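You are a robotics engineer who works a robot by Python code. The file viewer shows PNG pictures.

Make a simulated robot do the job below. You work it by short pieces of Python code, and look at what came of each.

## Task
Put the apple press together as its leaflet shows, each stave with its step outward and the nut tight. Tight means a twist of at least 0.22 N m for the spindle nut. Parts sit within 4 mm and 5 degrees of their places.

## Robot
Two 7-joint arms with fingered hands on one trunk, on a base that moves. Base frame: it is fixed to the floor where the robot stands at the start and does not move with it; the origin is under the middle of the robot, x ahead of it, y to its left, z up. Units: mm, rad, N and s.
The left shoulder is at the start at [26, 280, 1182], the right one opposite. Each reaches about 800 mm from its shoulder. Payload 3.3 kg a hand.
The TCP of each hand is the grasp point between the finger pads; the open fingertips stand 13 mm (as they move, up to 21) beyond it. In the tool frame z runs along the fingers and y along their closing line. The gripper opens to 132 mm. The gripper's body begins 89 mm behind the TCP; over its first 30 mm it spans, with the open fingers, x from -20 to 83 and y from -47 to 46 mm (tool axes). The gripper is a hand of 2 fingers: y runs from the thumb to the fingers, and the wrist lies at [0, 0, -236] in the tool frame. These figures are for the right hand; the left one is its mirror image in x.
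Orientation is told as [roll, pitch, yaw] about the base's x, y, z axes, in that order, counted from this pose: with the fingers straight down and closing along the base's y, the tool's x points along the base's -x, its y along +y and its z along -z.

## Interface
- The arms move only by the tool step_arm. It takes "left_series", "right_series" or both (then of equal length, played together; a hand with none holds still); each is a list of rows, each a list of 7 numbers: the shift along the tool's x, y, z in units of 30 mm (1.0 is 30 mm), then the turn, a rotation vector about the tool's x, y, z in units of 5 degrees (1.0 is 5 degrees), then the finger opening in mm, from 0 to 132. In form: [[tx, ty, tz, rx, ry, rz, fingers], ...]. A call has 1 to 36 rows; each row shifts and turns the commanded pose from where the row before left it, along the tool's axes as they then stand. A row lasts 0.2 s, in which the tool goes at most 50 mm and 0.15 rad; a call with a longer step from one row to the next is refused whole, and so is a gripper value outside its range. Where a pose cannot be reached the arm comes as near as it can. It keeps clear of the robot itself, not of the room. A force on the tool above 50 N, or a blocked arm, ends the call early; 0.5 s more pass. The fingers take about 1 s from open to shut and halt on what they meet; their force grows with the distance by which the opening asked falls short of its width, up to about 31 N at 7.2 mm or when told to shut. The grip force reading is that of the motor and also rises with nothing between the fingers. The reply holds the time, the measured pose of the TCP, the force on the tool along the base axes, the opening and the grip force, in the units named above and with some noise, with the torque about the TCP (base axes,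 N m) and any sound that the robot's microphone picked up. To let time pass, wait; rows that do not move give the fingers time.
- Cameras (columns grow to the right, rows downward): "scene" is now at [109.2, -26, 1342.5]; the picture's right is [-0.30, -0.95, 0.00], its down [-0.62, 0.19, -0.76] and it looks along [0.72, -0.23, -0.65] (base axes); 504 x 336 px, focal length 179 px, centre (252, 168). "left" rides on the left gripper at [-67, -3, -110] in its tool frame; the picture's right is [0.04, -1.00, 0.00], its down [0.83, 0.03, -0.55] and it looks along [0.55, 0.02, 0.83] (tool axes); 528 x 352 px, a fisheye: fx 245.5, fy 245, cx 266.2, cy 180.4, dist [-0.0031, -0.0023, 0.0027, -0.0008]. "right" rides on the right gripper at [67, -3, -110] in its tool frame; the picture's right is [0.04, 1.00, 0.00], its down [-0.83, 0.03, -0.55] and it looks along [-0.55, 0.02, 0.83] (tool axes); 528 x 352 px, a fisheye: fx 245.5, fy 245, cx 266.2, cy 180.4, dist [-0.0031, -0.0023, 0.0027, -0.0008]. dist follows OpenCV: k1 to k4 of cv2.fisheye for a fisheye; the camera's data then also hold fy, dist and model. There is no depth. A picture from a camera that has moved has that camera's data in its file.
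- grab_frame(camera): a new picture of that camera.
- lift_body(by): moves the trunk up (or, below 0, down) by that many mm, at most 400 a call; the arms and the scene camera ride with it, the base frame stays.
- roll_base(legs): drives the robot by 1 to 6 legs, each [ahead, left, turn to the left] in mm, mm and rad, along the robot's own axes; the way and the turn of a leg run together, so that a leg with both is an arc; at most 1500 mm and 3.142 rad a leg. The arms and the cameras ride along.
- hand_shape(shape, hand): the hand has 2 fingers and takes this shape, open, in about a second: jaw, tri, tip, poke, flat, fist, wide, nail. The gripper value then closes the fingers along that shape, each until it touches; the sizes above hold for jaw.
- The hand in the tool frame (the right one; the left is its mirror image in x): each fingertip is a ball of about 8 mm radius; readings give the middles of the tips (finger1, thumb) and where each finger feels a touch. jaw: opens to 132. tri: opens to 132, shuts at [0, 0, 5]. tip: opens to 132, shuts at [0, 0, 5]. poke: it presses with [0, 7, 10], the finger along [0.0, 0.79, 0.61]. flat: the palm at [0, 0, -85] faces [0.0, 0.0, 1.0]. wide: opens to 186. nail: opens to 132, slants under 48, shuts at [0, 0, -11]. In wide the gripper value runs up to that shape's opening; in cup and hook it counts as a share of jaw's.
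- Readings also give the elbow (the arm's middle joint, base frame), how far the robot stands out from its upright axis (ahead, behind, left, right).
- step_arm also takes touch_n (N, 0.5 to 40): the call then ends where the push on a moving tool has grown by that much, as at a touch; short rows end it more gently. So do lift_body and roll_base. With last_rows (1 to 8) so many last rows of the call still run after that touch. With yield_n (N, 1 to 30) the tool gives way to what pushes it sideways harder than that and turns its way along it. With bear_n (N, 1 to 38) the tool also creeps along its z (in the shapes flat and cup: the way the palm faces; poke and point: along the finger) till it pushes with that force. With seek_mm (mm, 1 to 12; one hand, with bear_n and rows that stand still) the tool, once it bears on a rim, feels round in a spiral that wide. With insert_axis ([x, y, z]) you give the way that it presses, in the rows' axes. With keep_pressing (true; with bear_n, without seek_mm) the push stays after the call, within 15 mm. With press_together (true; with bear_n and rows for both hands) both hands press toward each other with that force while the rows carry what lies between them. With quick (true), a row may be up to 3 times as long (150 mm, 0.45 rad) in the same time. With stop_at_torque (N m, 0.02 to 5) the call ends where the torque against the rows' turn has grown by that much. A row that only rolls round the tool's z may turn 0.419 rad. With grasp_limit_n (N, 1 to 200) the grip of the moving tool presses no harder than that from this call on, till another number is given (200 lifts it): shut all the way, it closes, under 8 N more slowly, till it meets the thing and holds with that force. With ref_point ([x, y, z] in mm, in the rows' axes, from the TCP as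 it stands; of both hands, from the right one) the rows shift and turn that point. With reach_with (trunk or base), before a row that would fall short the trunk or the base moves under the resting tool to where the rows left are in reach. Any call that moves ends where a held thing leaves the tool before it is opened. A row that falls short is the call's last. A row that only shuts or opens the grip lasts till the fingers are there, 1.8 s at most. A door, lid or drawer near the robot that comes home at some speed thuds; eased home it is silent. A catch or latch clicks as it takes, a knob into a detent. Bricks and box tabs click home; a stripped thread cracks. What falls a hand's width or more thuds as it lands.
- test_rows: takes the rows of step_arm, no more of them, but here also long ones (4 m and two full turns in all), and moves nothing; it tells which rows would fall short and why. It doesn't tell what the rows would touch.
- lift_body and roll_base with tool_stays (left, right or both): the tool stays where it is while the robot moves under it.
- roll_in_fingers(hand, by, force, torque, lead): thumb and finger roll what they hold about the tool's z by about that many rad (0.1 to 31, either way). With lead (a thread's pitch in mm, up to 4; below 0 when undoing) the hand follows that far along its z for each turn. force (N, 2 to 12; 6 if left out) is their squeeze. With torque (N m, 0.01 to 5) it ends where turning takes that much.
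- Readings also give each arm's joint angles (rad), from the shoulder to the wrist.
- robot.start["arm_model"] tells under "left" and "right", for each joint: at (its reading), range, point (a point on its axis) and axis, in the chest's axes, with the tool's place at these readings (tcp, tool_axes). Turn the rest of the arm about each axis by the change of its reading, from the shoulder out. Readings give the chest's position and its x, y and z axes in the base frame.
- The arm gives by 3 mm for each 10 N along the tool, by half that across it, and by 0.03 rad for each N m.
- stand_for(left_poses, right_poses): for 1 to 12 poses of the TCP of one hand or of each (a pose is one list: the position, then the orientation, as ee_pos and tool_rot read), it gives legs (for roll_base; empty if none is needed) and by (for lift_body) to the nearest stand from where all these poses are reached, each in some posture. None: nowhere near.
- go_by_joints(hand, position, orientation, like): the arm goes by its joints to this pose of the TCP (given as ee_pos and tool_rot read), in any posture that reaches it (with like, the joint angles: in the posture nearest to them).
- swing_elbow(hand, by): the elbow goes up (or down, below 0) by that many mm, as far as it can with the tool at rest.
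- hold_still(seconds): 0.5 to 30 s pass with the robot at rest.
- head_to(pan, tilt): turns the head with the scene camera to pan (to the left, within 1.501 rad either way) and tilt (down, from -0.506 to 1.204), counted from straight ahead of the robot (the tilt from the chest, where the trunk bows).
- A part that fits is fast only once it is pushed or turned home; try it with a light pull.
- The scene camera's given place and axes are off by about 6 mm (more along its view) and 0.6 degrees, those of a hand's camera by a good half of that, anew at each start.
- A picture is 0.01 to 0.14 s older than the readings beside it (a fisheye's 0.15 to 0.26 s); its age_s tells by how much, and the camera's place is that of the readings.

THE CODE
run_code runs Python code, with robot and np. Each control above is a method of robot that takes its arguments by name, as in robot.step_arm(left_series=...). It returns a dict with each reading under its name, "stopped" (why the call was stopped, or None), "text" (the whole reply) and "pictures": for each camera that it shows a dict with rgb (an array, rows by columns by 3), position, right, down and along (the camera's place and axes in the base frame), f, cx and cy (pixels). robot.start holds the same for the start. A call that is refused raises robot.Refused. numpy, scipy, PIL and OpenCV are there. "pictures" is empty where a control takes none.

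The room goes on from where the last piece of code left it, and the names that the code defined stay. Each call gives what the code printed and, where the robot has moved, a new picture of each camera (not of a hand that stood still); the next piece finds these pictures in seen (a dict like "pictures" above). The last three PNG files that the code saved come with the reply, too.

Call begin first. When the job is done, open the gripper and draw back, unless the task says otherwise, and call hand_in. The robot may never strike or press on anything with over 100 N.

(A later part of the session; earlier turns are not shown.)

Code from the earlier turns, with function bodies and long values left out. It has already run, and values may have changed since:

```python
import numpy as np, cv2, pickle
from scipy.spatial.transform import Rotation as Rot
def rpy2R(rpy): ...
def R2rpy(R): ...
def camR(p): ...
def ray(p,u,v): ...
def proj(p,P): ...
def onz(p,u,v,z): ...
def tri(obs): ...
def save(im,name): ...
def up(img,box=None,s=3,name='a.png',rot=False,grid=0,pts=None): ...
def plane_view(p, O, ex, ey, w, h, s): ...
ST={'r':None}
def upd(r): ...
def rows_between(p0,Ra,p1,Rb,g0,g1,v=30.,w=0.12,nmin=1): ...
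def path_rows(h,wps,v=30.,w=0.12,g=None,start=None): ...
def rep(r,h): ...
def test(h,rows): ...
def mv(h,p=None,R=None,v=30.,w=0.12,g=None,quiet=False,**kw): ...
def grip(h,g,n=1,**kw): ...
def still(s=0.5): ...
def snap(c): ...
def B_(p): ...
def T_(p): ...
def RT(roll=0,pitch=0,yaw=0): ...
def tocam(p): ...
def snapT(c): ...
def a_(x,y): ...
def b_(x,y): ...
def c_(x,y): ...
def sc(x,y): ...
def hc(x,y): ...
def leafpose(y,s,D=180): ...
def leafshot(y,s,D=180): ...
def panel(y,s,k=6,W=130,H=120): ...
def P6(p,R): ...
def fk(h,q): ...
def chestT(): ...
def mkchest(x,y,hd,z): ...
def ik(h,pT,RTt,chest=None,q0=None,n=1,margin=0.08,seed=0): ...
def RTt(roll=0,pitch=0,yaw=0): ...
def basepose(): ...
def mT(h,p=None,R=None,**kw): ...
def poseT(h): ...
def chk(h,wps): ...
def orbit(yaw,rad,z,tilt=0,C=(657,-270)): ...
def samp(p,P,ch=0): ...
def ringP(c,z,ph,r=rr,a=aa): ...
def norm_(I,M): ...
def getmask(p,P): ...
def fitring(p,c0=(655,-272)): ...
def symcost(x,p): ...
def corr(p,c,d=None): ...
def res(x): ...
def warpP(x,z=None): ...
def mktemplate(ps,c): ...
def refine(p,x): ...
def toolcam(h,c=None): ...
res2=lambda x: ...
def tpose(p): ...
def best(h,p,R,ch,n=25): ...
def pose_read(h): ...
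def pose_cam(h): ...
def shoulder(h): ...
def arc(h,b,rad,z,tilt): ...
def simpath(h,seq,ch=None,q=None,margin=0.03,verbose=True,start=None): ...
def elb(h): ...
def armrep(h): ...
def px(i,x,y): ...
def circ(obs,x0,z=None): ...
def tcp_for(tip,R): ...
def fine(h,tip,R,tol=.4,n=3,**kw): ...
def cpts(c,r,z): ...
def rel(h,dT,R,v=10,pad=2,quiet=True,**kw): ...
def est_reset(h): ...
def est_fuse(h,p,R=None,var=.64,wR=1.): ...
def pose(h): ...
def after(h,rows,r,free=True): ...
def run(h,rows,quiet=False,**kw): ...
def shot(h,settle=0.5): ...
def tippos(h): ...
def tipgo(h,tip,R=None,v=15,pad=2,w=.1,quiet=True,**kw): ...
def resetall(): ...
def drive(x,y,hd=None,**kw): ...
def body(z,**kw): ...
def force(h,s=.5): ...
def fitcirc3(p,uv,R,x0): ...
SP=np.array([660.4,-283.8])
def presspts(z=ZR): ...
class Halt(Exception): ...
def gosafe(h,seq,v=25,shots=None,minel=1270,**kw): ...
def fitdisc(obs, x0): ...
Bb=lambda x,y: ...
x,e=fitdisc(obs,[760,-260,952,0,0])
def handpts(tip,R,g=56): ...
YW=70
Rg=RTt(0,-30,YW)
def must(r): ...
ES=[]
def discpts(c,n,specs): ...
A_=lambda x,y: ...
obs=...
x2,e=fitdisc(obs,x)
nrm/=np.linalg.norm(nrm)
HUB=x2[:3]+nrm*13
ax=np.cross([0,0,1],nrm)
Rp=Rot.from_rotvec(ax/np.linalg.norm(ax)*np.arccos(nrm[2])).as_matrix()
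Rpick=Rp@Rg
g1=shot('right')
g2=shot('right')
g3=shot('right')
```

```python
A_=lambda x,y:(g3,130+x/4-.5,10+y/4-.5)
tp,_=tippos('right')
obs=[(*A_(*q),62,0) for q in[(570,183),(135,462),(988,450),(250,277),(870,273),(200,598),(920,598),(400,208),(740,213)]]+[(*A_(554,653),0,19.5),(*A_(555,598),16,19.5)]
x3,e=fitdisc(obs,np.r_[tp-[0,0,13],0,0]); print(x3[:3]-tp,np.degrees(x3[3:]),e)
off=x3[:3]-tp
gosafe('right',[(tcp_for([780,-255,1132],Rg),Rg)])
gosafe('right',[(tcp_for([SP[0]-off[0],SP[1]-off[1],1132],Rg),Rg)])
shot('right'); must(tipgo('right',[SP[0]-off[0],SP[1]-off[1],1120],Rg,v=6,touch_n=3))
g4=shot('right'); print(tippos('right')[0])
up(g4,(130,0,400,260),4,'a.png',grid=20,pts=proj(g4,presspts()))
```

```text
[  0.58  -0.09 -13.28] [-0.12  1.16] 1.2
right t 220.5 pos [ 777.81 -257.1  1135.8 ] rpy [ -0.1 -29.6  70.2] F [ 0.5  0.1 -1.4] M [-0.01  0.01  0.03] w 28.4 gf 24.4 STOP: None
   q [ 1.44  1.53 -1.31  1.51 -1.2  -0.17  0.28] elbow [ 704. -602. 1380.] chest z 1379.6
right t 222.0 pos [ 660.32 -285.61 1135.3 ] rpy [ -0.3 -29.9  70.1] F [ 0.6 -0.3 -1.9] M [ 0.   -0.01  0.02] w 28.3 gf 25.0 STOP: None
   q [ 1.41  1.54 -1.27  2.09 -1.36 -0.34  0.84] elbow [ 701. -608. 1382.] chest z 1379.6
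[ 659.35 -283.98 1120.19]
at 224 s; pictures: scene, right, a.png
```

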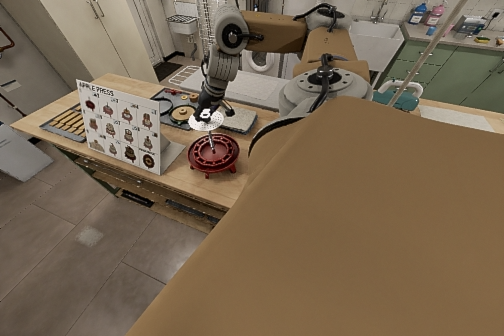

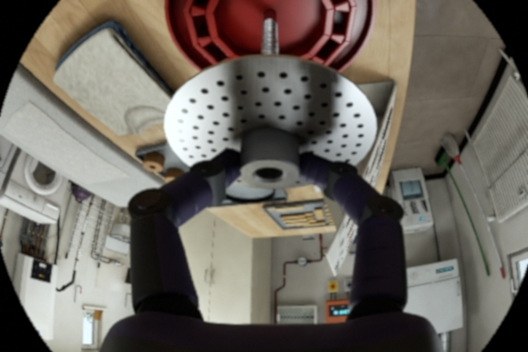

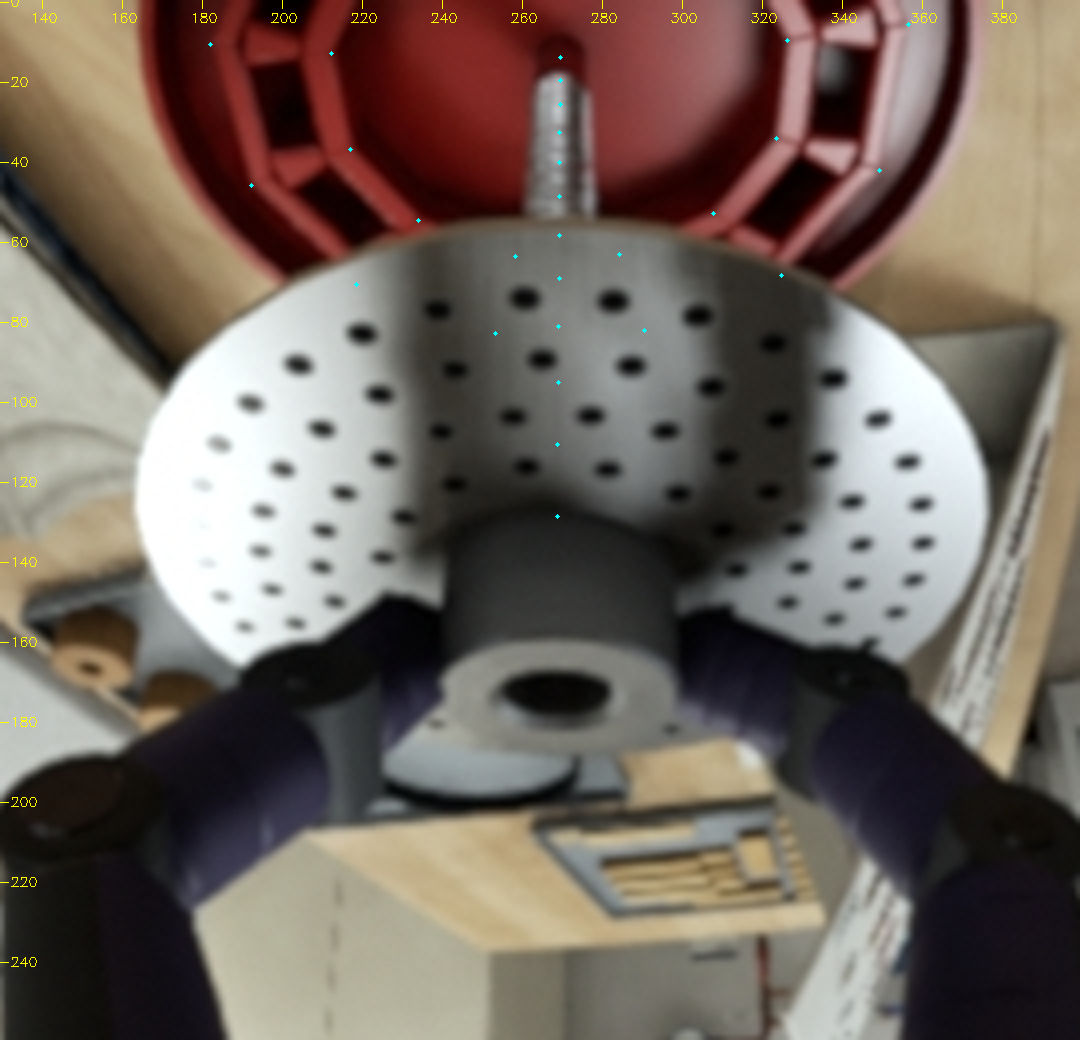

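```python
XY=[SP[0]-off[0],SP[1]-off[1]]
r=tipgo('right',[*XY,1075],Rg,v=4,touch_n=4,quiet=False); print(force('right'))
g5=shot('right'); up(g5,(130,0,400,260),4,'a.png',grid=20,pts=proj(g5,presspts()))
```

```text
right t 227.1 pos [ 658.43 -286.7  1079.2 ] rpy [  0.2 -30.3  69.9] F [-0.1 -0.1 -1.9] M [-0.03 -0.02 -0.01] w 28.4 gf 24.5 STOP: None
[ 0.11  0.2  -1.14]
at 228 s; pictures: scene, right, a.png
```

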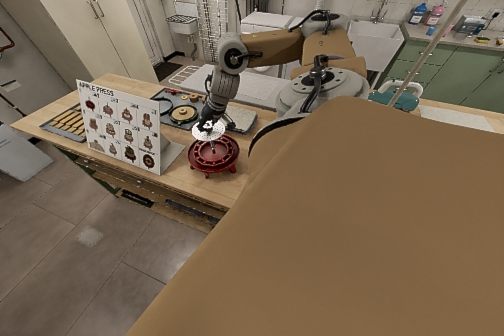

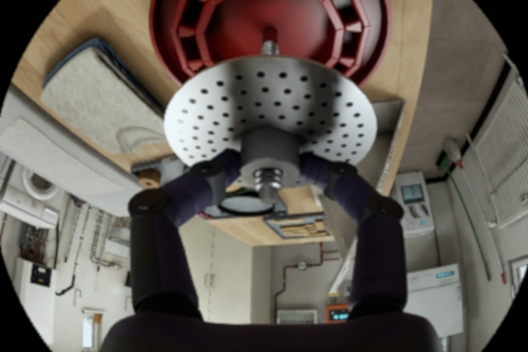

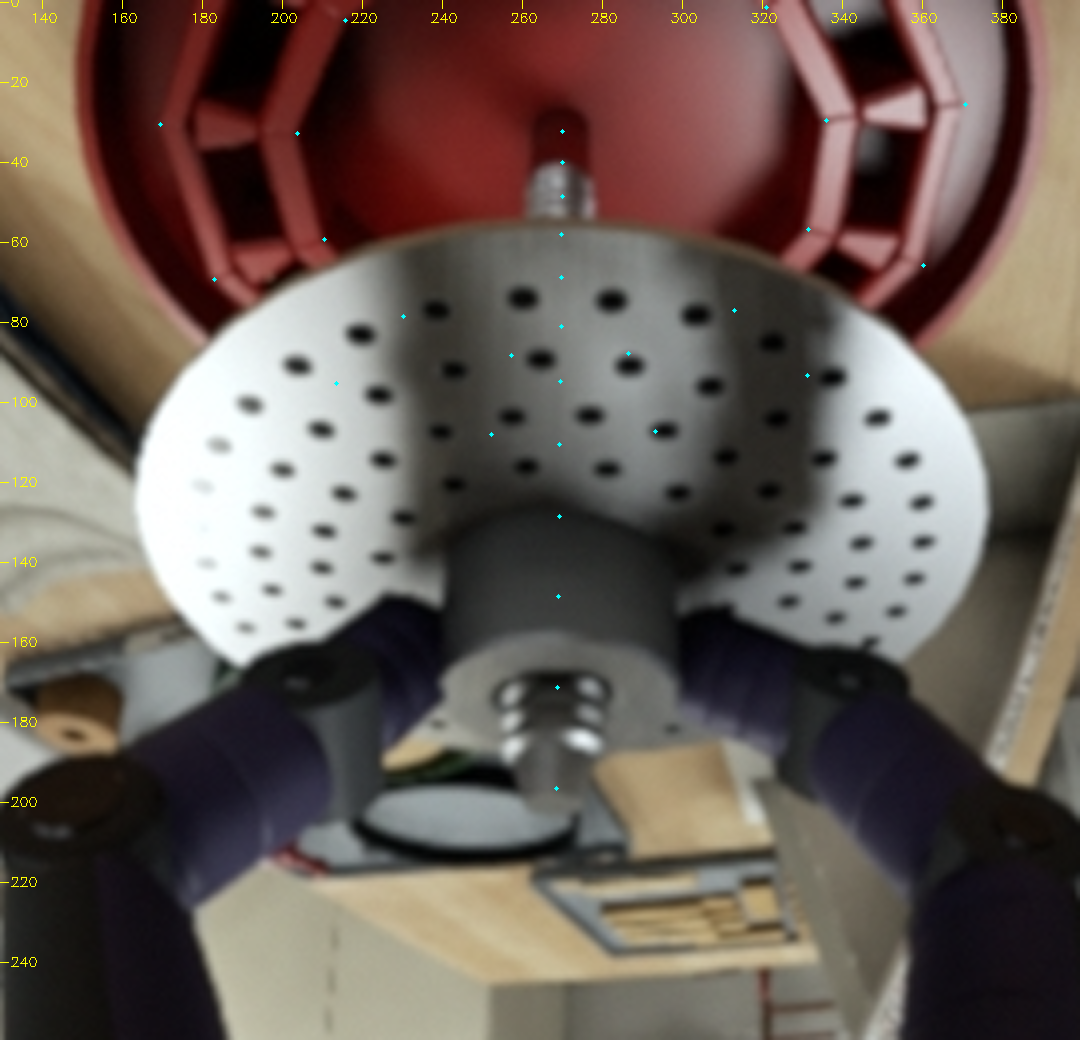

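```python
print(chk('right',[(tcp_for([*XY,958],Rg),Rg)]))
must(tipgo('right',[*XY,975],Rg,v=5,touch_n=5)); shot('right')
r=tipgo('right',[*XY,958],Rg,v=1.5,touch_n=3,quiet=False); print(force('right'),tippos('right')[0]); armrep('right')
g6=shot('right'); up(g6,(100,0,430,260),4,'a.png',grid=20,pts=proj(g6,presspts()))
```

```text
every row is in reach
right t 235.6 pos [ 658.16 -285.63  968.4 ] rpy [  0.4 -30.1  69.8] F [ 0.1 -0.4 -1.3] M [-0.    0.05 -0.02] w 28.9 gf 25.3 STOP: stopped in row 9 (right hand): the force on the tool changed by as much as was asked; the commanded pose now lies on the row's line, as far along as the tool got
[-0.3  -0.54  0.32] [ 658.93 -283.45  964.42]
   q [ 0.97  1.44 -1.56  1.87 -0.56 -0.54  0.53] elbow [ 699. -583. 1344.] chest z 1380.2
at 237 s; pictures: scene, right, a.png
```

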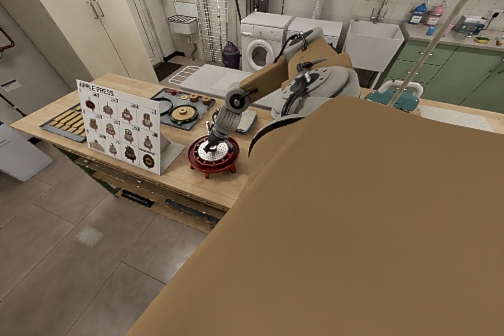

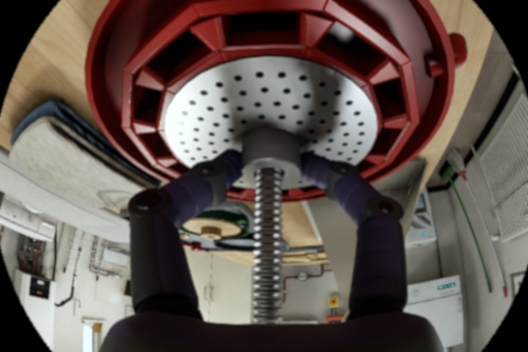

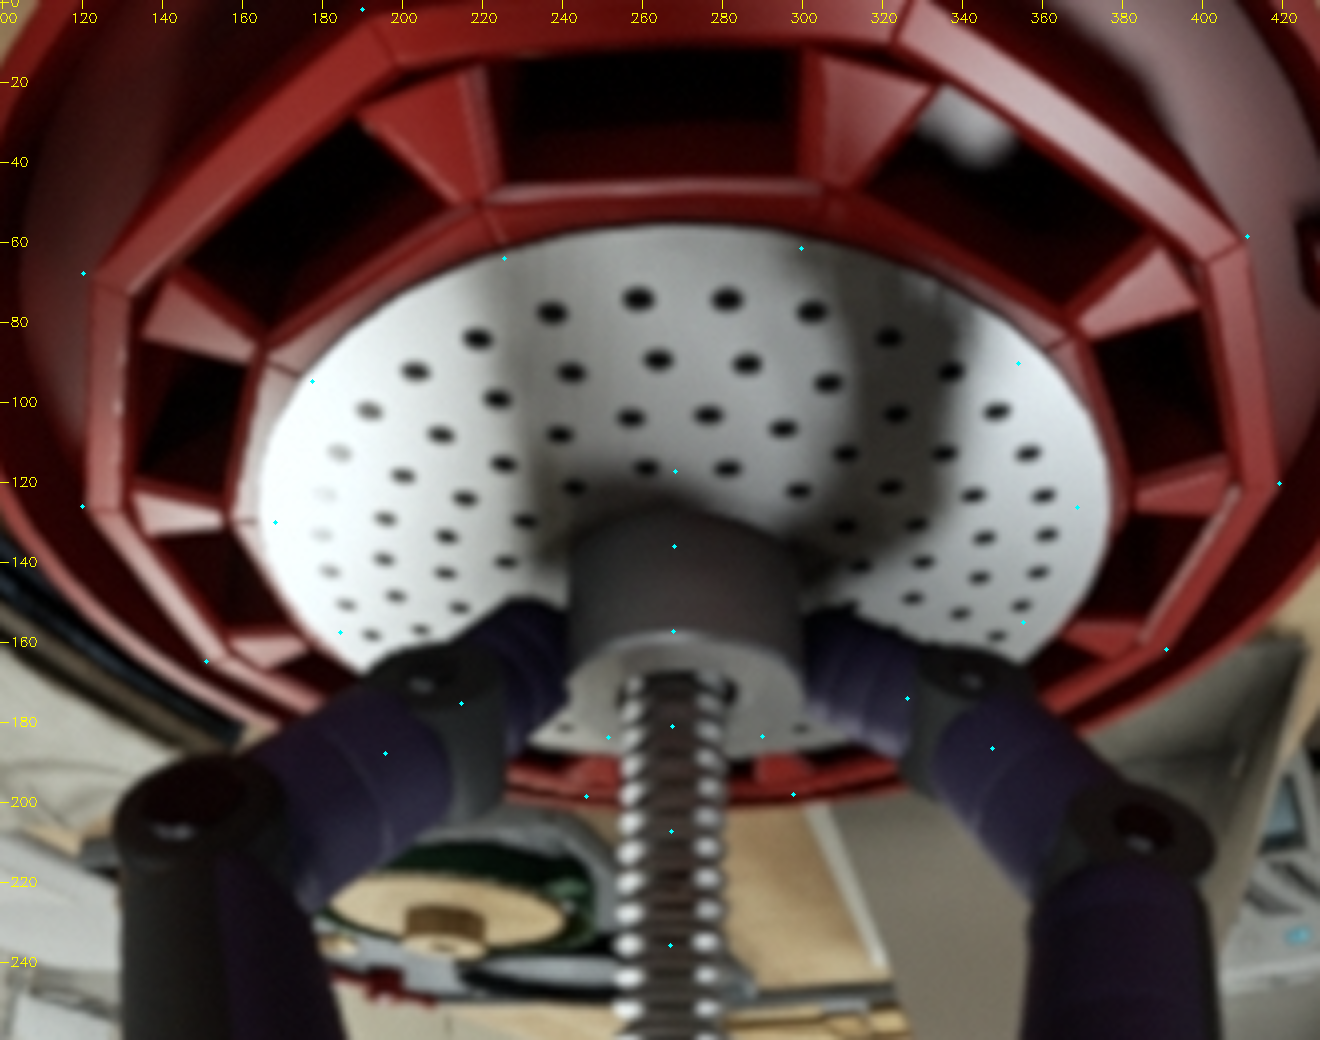

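```python
must(grip('right',58)); 
dirv=np.array([np.cos(np.radians(YW)),np.sin(np.radians(YW)),0])
tp,_=tippos('right')
must(tipgo('right',tp+[0,0,30],Rg,v=10))
gosafe('right',[(tcp_for(tp-dirv*25+[0,0,60],Rg),Rg),(tcp_for([*(tp-dirv*25)[:2],1130],Rg),Rg)])
g7=shot('right')
R25=RTt(0,-30,25)
gosafe('right',[(tcp_for([800,-290,1135],RTt(0,-30,45)),RTt(0,-30,45))])
```

```text
right t 237.8 pos [ 658.5  -285.75  968.5 ] rpy [  0.1 -30.   69.8] F [-1.   0.2  0.3] M [-0.01  0.01  0.02] w 57.8 gf 0.1 STOP: None
right t 240.2 pos [ 650.36 -308.17 1028.1 ] rpy [ -0.1 -29.8  70. ] F [-0.2  0.4 -0.7] M [-0.03 -0.01  0.02] w 57.8 gf 0.1 STOP: None
   q [ 1.07  1.57 -1.45  2.09 -0.83 -0.55  0.68] elbow [ 702. -614. 1371.] chest z 1380.2
right t 242.4 pos [ 648.42 -308.65 1133.1 ] rpy [ -0.1 -29.8  70. ] F [-0.8 -0.7  0.2] M [-0.01 -0.    0.02] w 57.8 gf 0.1 STOP: None
   q [ 1.29  1.6  -1.16  2.21 -1.36 -0.34  0.92] elbow [ 706. -619. 1388.] chest z 1380.2
right t 244.7 pos [ 798.58 -291.82 1139.5 ] rpy [ -0.1 -30.1  45.4] F [ 0.  -0.2  0. ] M [-0.01 -0.01  0.  ] w 57.8 gf 0.0 STOP: None
   q [ 1.26  1.54 -1.1   1.62 -1.37 -0.4   0.79] elbow [ 703. -605. 1383.] chest z 1380.3
at 245 s; pictures: scene, right
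```

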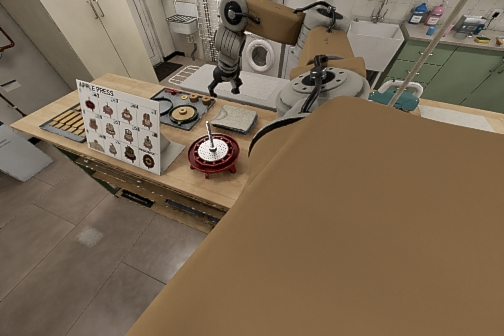

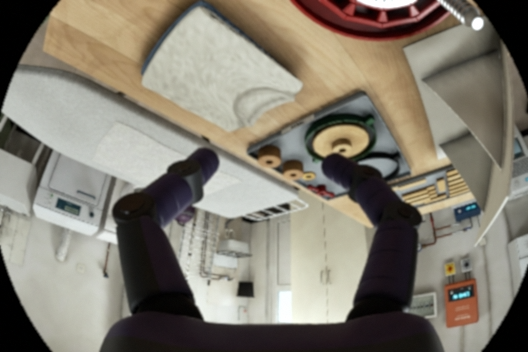

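```python
R45=RTt(0,-30,45)
grip('right',68)
must(drive(222,-335,90)); armrep('right'); print(tippos('right')[0])
HUB=np.array([889.4,36.2,910.])
gosafe('right',[(tcp_for(HUB+[0,0,100],R45),R45),(tcp_for(HUB+[0,0,30],R45),R45)])
k1=shot('right')
up(k1,(130,10,400,260),4,'a.png',grid=20,pts=proj(k1,np.vstack([cpts(HUB,22,917),cpts(HUB,62.5,899),[[*HUB[:2],917]]])))
```

```text
right t 245.2 pos [ 798.99 -291.82 1139.5 ] rpy [ -0.2 -30.2  45.5] F [ 1.  -0.8 -0.2] M [0.   0.   0.02] w 67.2 gf 0.1 STOP: None
base [ 223.3 -331.9   90.2] STOP None
   q [ 1.26  1.54 -1.1   1.63 -1.37 -0.4   0.79] elbow [ 793. -276. 1381.] chest z 1378.9
[ 892.59   35.83 1136.53]
right t 250.4 pos [ 886.95   33.7  1013.  ] rpy [ -0.3 -30.   45.5] F [-0.2  1.3  0.4] M [ 0.05 -0.01  0.03] w 67.6 gf 0.0 STOP: None
   q [ 0.96  1.49 -1.31  1.56 -0.84 -0.43  0.75] elbow [ 793. -264. 1357.] chest z 1379.6
right t 251.5 pos [888.43  36.03 944.3 ] rpy [ -0.3 -30.   45.5] F [ 0.3 -0.3  0.2] M [0.01 0.   0.01] w 67.6 gf 0.0 STOP: None
   q [ 0.82  1.36 -1.38  1.4  -0.61 -0.41  0.69] elbow [ 783. -246. 1327.] chest z 1379.6
at 252 s; pictures: scene, right, left, a.png
```

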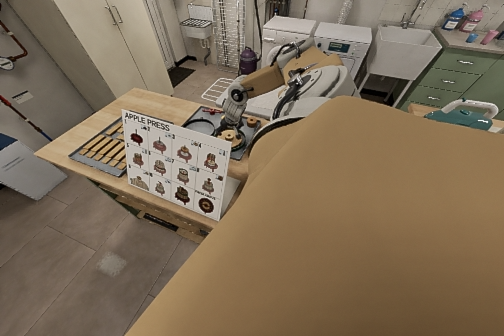

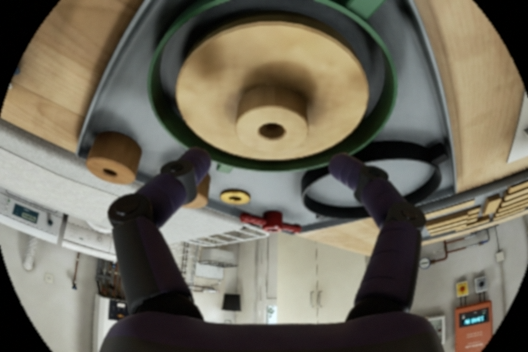

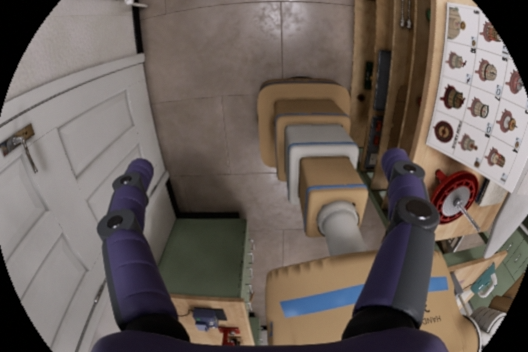

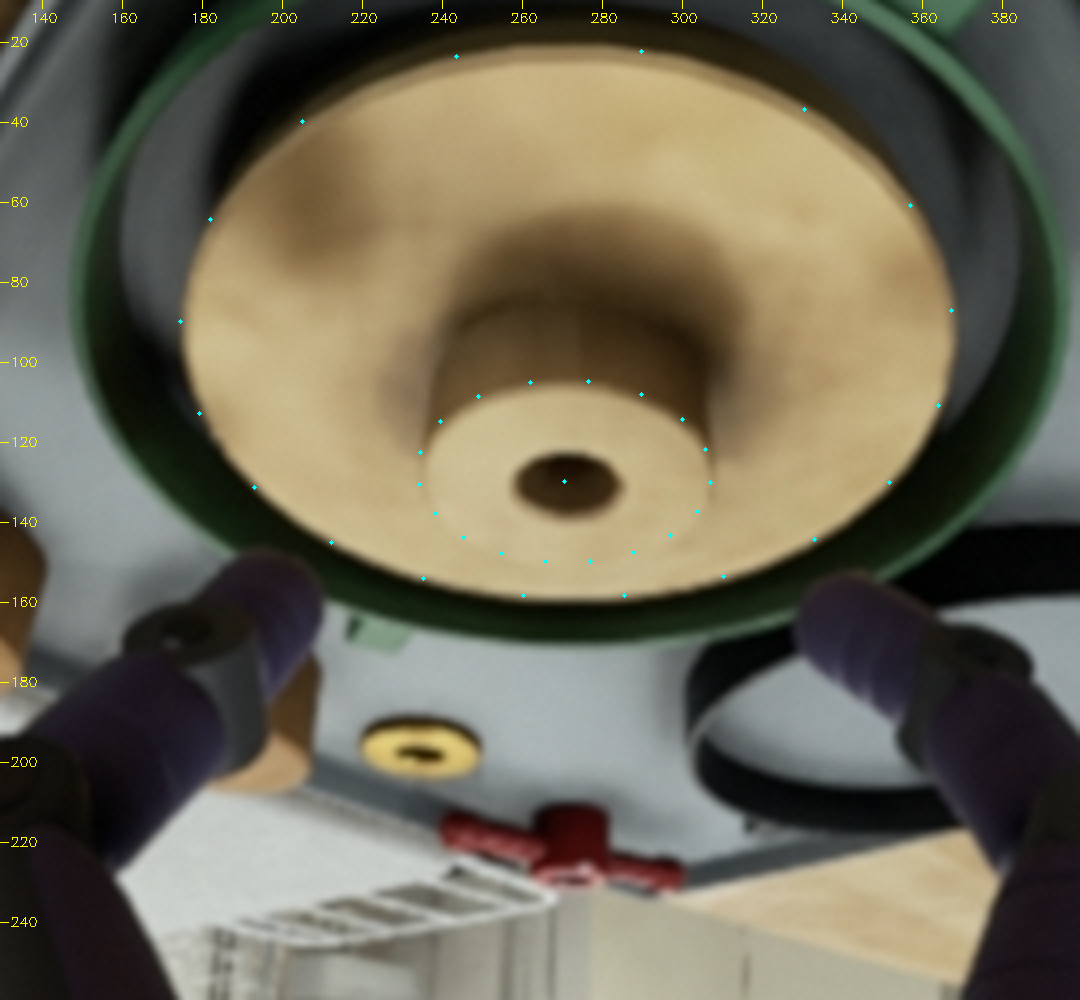

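```python
HUB=np.array([889.3,36.8,910.5])
must(tipgo('right',HUB,R45,v=5,touch_n=3))
must(grip('right',0,grasp_limit_n=25)); k2=shot('right')
if not 36<ST['r']['right_width']<46: raise Halt('bad width')
must(tipgo('right',HUB+[0,0,35],R45,v=5)); print(force('right'))
gosafe('right',[(tcp_for(HUB+[0,0,235],R45),R45)])
k3=shot('right')
save(np.hstack([up(x_,(150,30,390,240),2,None) for x_ in (k2,k3)]),'a.png')
up(k3,(130,10,400,260),4,'b.png',grid=20)
```

```text
right t 254.0 pos [887.73  35.96 917.6 ] rpy [  0.2 -30.   44.7] F [-0.1 -0.2  0.3] M [ 0.    0.03 -0.01] w 67.7 gf 0.0 STOP: stopped in row 8 (right hand): the force on the tool changed by as much as was asked; the commanded pose now lies on the row's line, as far along as the tool got
Traceback (most recent call last):
  File "code57", line 3, in <module>
    must(tipgo('right',HUB,R45,v=5,touch_n=3))
    ~~~~^^^^^^^^^^^^^^^^^^^^^^^^^^^^^^^^^^^^^^
  File "code49", line 3, in must
    if r is not None and r['stopped']: raise Halt(r['stopped'])
                                       ^^^^^^^^^^^^^^^^^^^^^^^^
Halt: stopped in row 8 (right hand): the force on the tool changed by as much as was asked; the commanded pose now lies on the row's line, as far along as the tool got
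at 254 s; pictures: scene, right
```

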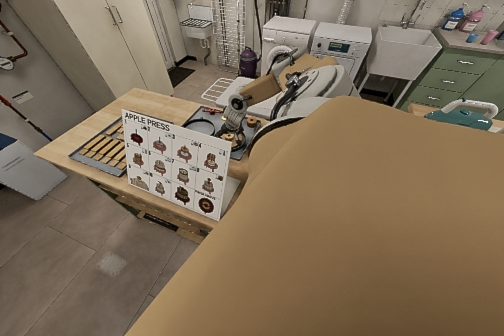

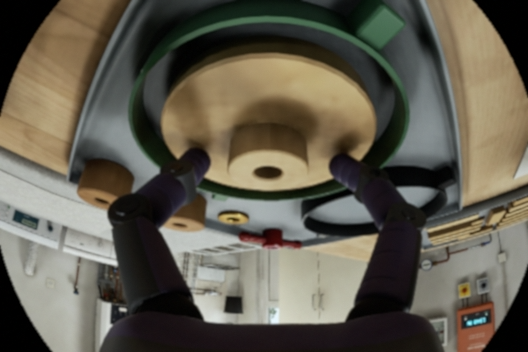

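```python
k2=shot('right'); print(tippos('right')[0],force('right'))
up(k2,(130,10,400,260),4,'a.png',grid=20,pts=proj(k2,np.vstack([cpts(HUB,22,917),cpts(HUB,22,899),cpts(HUB,62.5,899),[[*HUB[:2],917]]])))
```

```text
[889.    38.   912.91] [-0.51 -0.05  0.86]
at 255 s; pictures: scene, a.png
```

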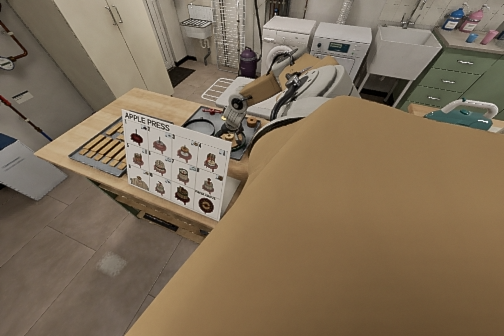

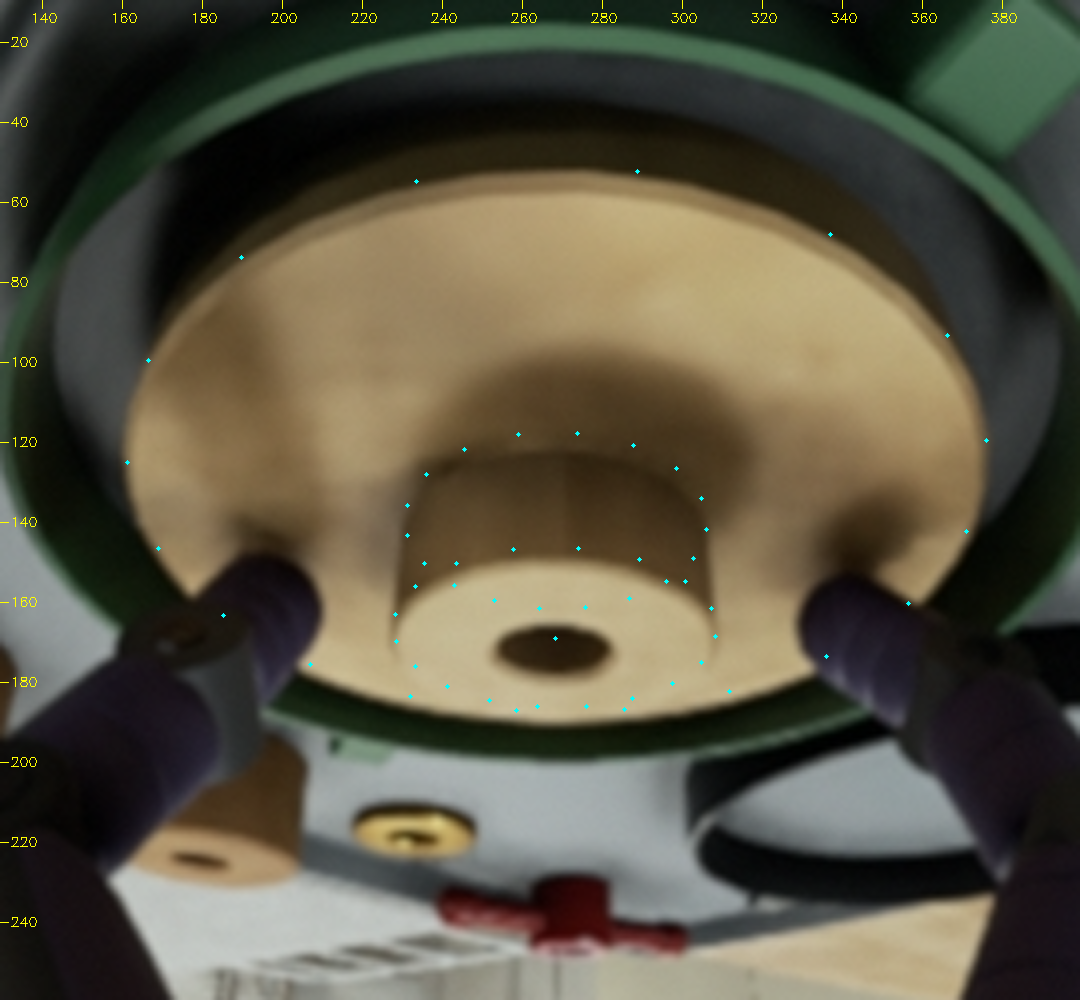

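```python
rel('right',[0,0,1.0],R45)
must(grip('right',0,grasp_limit_n=25)); k2=shot('right')
if not 36<ST['r']['right_width']<46: raise Halt('bad width')
must(rel('right',[0,0,35],R45,v=5)); print(force('right'))
gosafe('right',[(tcp_for(HUB+[0,0,235],R45),R45)])
k3=shot('right')
save(np.hstack([up(x_,(150,30,390,240),2,None) for x_ in (k2,k3)]),'a.png')
up(k3,(130,10,400,260),4,'b.png',grid=20)
```

```text
right t 258.0 pos [887.87  35.38 917.4 ] rpy [  0.2 -30.1  44.7] F [1.2 0.8 0.1] M [-0.03  0.   -0.02] w 16.2 gf 0.0 STOP: None
Traceback (most recent call last):
  File "code59", line 4, in <module>
    if not 36<ST['r']['right_width']<46: raise Halt('bad width')
                                         ^^^^^^^^^^^^^^^^^^^^^^^
Halt: bad width
at 258 s; pictures: scene, right
```

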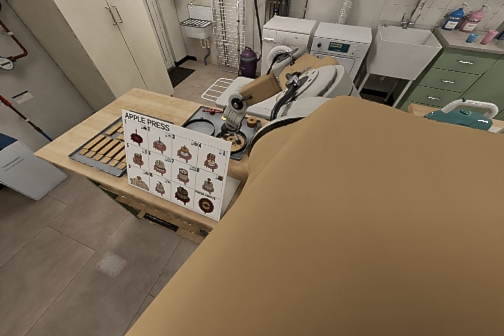

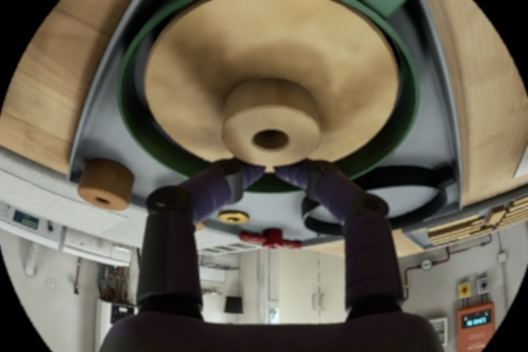

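```python
r=still(.5); print({k:v for k,v in r.items() if k.startswith('right') or 'sound' in k})
k3=shot('right',0)
must(grip('right',68)); must(rel('right',[-15,-15,35],R45,v=8)); k4=shot('right'); print(tippos('right')[0])
up(k3,(100,0,430,260),3,'a.png',grid=20)
up(k4,(100,0,430,260),4,'b.png',grid=20)
```

```text
{'right_ee_pos': [870.2, -179.6, 916.9], 'right_tool_rot': [0.002, -0.523, 0.538], 'right_contact_force': [1.1, -0.5, 0.2], 'right_mean force': [0.07, -0.1, -0.15], 'right_moment': [-0.01, -0.01, 0.01], 'right_width': 0.0, 'right_gripper_force': 25.3, 'right_shape': 'jaw', 'right_fingertips': [[-0.6, 5.6, 5.2], [0.3, -3.6, 4.9]], 'right_joint angles': [0.766, 1.306, -1.398, 1.319, -0.527, -0.396, 0.682], 'right_elbow': [698.7, -416.0, 1310.0]}
right t 260.1 pos [887.75  35.04 917.  ] rpy [  0.1 -30.   44.7] F [ 0.5 -0.3  0.9] M [0.04 0.02 0.  ] w 68.3 gf 0.0 STOP: None
[873.87  23.04 948.11]
at 263 s; pictures: scene, right, a.png, b.png
```

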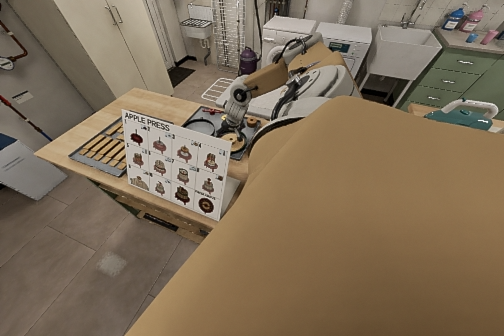

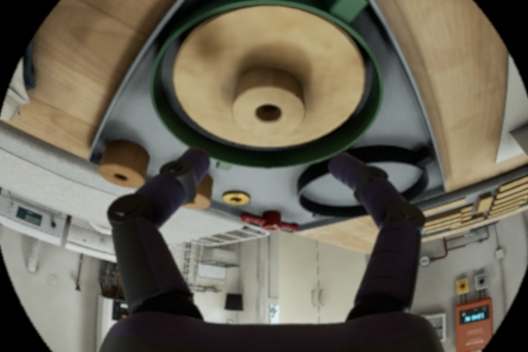

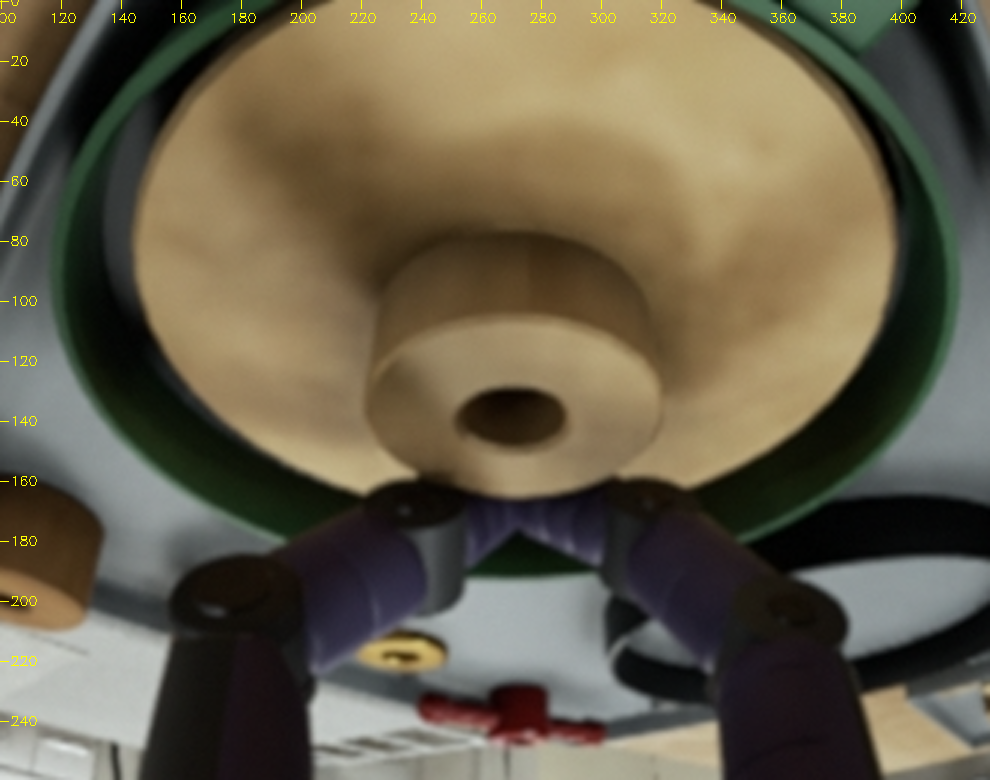

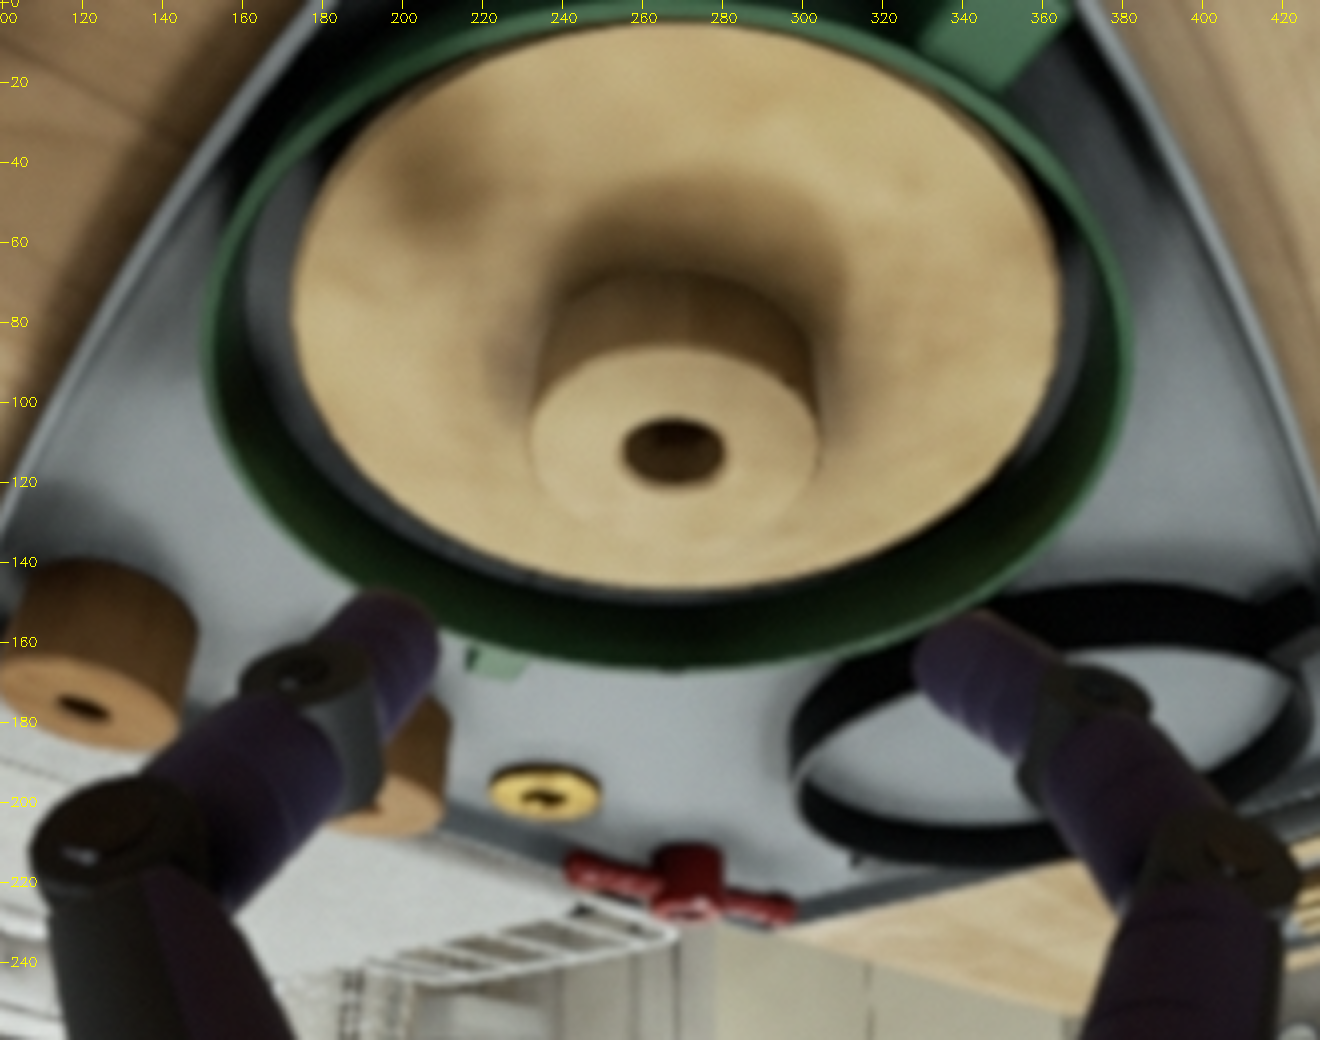

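```python
KS=[]
gosafe('right',[([870,15,985],RTt(0,0,45))],shots=KS)
up(KS[0],(160,0,380,180),5,'a.png',grid=20)
```

```text
right t 264.4 pos [872.17  15.62 987.  ] rpy [ 0.1  0.2 45. ] F [ 0.7  0.3 -0.1] M [-0.02  0.05  0.  ] w 67.9 gf 0.0 STOP: None
   q [ 1.34  0.91 -1.72  0.29 -1.33  0.27  0.21] elbow [ 717. -117. 1330.] chest z 1379.6
at 265 s; pictures: scene, right, a.png
```

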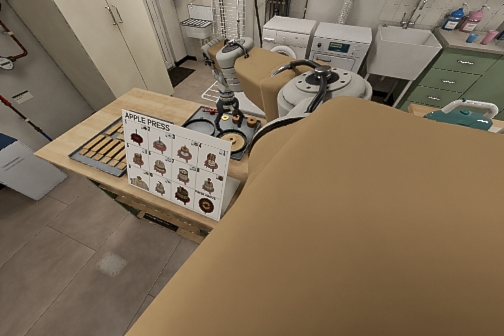

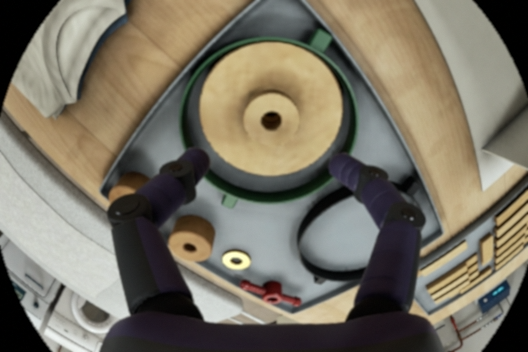

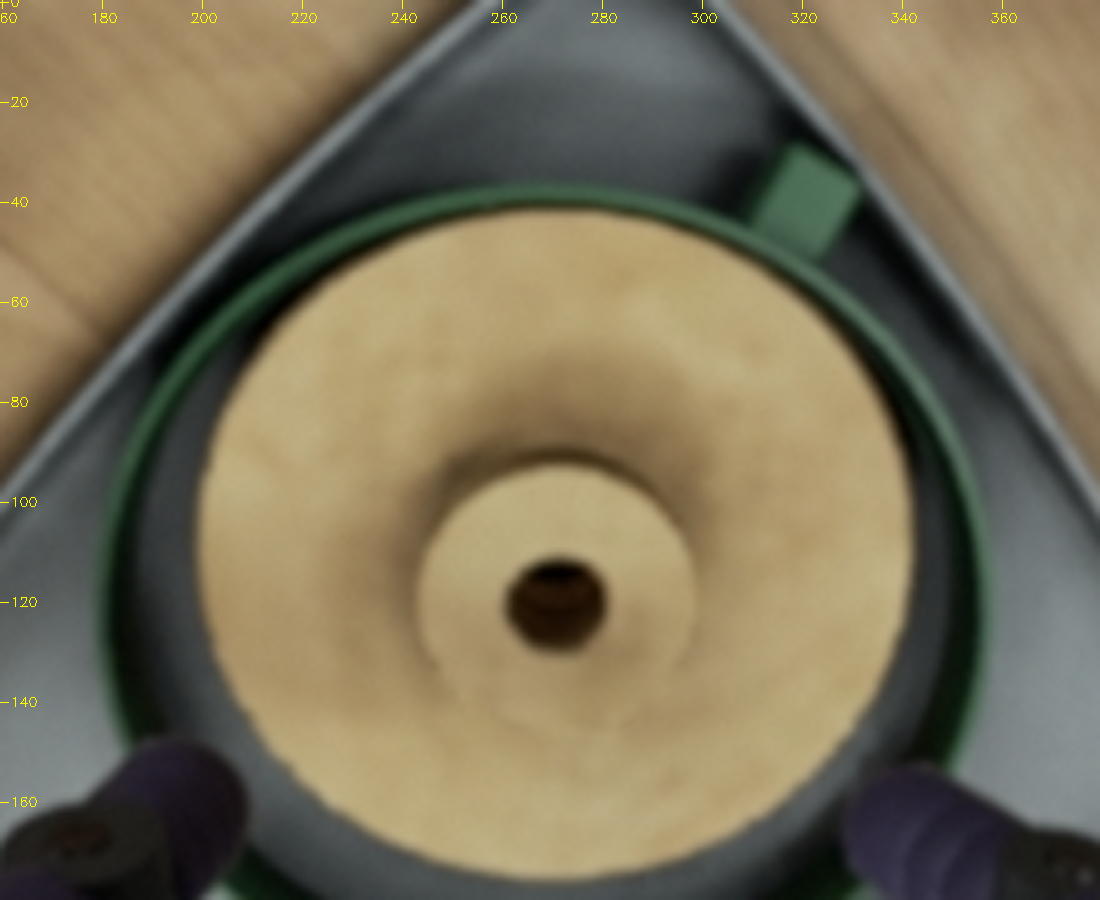

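```python
P,e=tri([(KS[0],160+557/5-.5,606/5-.5),(k4,100+673/4-.5,453/4-.5),(k3,100+511/3-.5,416/3-.5)]); print(P,e)
HUB=np.array([P[0],P[1],P[2]-6.0])
gosafe('right',[(tcp_for(HUB+[0,0,30],R45),R45)]); shot('right')
must(grip('right',56,grasp_limit_n=7))
must(tipgo('right',HUB+[0,0,10],R45,v=5)); shot('right')
must(tipgo('right',HUB,R45,v=2,touch_n=4)); k5=shot('right'); print(tippos('right')[0],ST['r']['right_fingertips'])
ims=[k5]
for g in (50,45,41):
    r=must(grip('right',g,n=2)); ims.append(shot('right')); print(ST['r']['right_fingertips'],ST['r'].get('right_touch'))
ims=[up(x_,(170,90,370,210),4,None) for x_ in ims]
save(np.vstack([np.hstack(ims[:2]),np.hstack(ims[2:])]),'a.png')
```

```text
[868.08  14.27 919.13] [0.2, 0.6, 0.5]
right t 267.5 pos [865.75  10.32 945.8 ] rpy [ -0.  -30.3  45. ] F [-0.  -1.1 -0.2] M [ 0.01 -0.02  0.  ] w 67.9 gf 0.0 STOP: None
   q [ 0.88  1.44 -1.53  1.59 -0.56 -0.5   0.79] elbow [ 789. -263. 1339.] chest z 1378.1
right t 268.8 pos [865.8   10.53 945.8 ] rpy [  0.1 -30.3  45. ] F [-0.7  0.  -0.1] M [0.02 0.03 0.01] w 56.4 gf 0.1 STOP: None
[867.76  14.3  913.21] [[0.1, 36.1, 4.8], [-0.3, -36.7, 4.6]]
right t 274.0 pos [865.44  13.23 918.3 ] rpy [  0.2 -29.7  44.9] F [ 0.8  0.3 -0.3] M [-0.02  0.03  0.  ] w 49.7 gf 0.2 STOP: None
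[[0.4, 32.7, 4.7], [0.4, -33.1, 3.9]] [[4.7, 42.7, 14.1], [4.6, -46.5, 13.8]]
right t 275.3 pos [865.23  13.28 918.3 ] rpy [  0.2 -29.7  44.9] F [-0.5  0.7 -0.3] M [0.01 0.02 0.01] w 42.9 gf 0.1 STOP: None
[[-0.2, 29.9, 6.4], [-0.7, -30.5, 4.6]] [[4.7, 42.7, 14.1], [4.6, -46.5, 13.8]]
right t 276.8 pos [865.37  13.11 918.3 ] rpy [  0.2 -29.7  44.9] F [ 0.3  0.1 -0.4] M [-0.01 -0.02 -0.01] w 40.0 gf 2.8 STOP: None
[[-0.1, 29.2, 5.7], [-0.4, -29.2, 5.0]] [[-0.7, 21.9, 6.8], [0.2, -22.4, 3.7]]
at 277 s; pictures: scene, right, a.png
```

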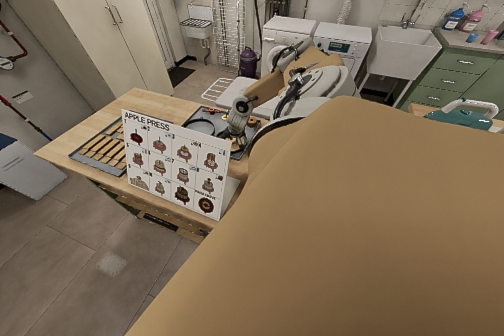

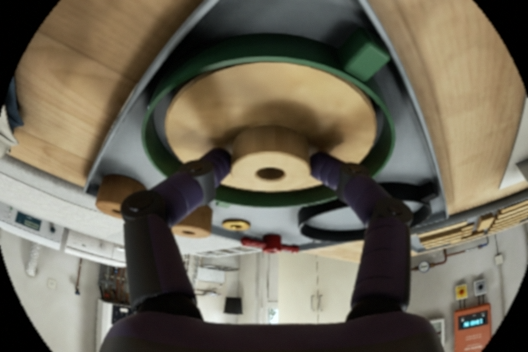

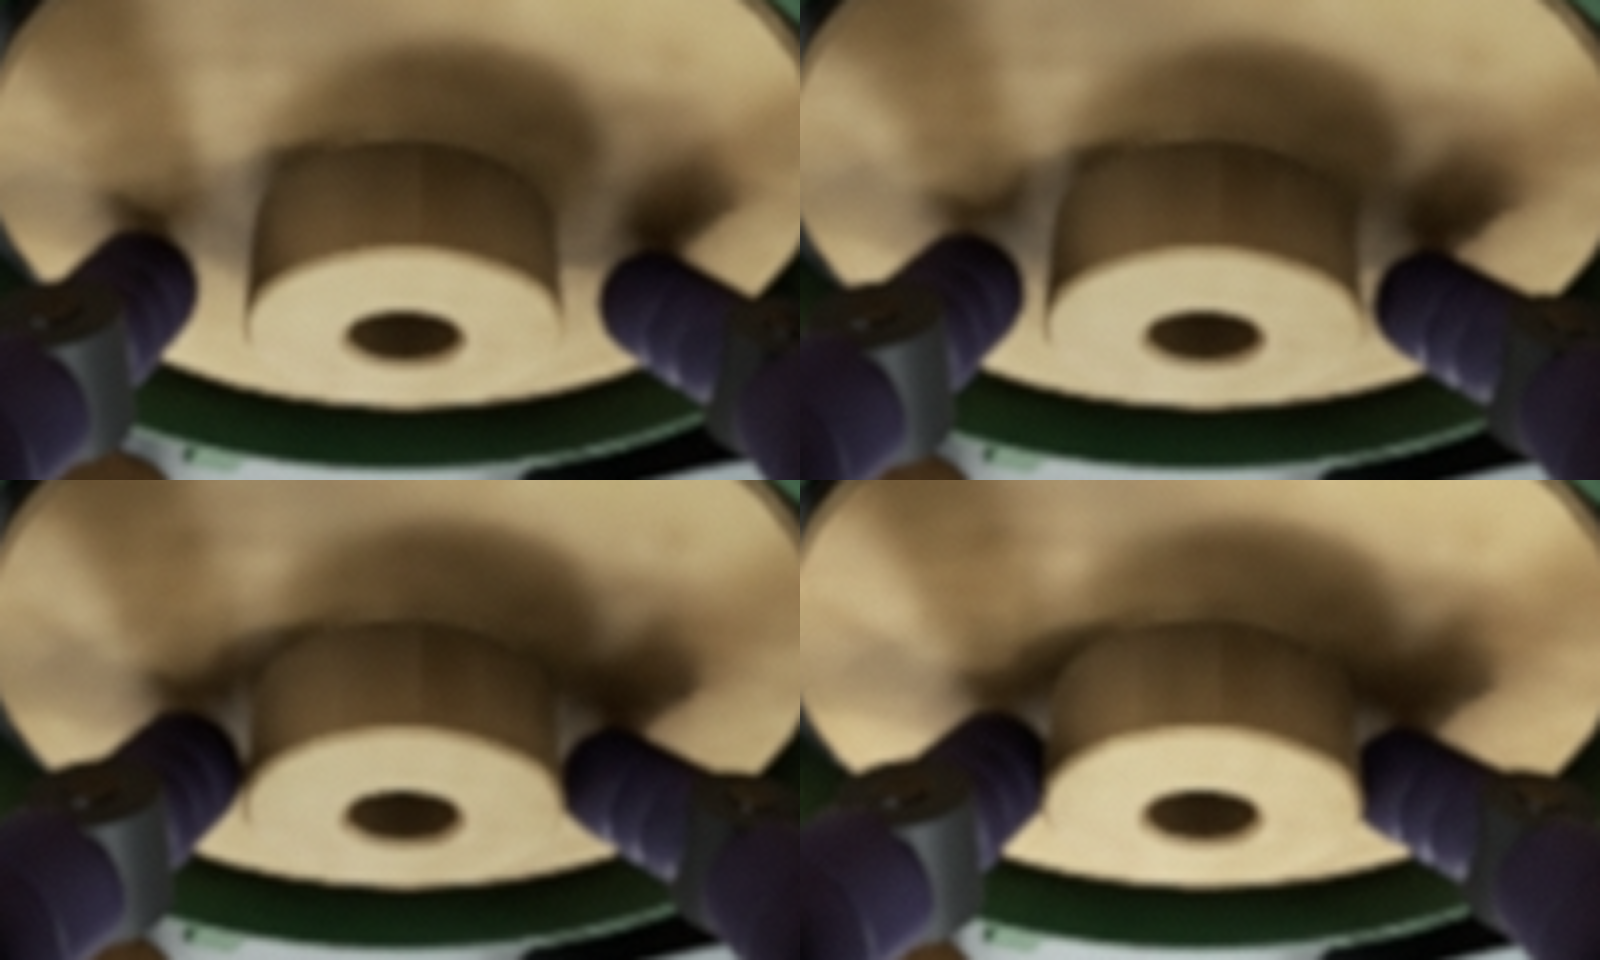

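```python
def upd(r):
    if ST['r'] is None: ST['r']={}
    if 'time_s' in r:
        for k in [k for k in ST['r'] if k.endswith('_touch') or 'mean force' in k or 'sound' in k]: del ST['r'][k]
    ST['r'].update({k:v for k,v in r.items() if k not in('pictures',)})
    return r
must(grip('right',30,grasp_limit_n=14)); k6=shot('right',1.); print(ST['r']['right_width'],ST['r']['right_gripper_force'],ST['r'].get('right_touch'))
if not 36<ST['r']['right_width']<46: raise Halt('bad width')
must(rel('right',[0,0,4],R45,v=2)); must(rel('right',[3,3,30],R45,v=5)); print(force('right',1),ST['r'].get('right_touch'))
k7=shot('right',0)
save(np.hstack([up(x_,(150,30,390,240),3,None) for x_ in (k6,k7)]),'a.png')
```

```text
right t 278.0 pos [865.64  13.28 917.9 ] rpy [  0.2 -29.7  44.9] F [ 0.2  0.  -0.5] M [-0.03  0.02  0.02] w 40.0 gf 13.8 STOP: None
39.5 13.9 [[-1.1, 21.4, 6.2], [2.3, -21.6, 3.2]]
[ 0.12 -0.12 -1.71] [[-0.8, 22.0, 6.1], [2.1, -22.0, 2.9]]
at 283 s; pictures: scene, right, a.png
```

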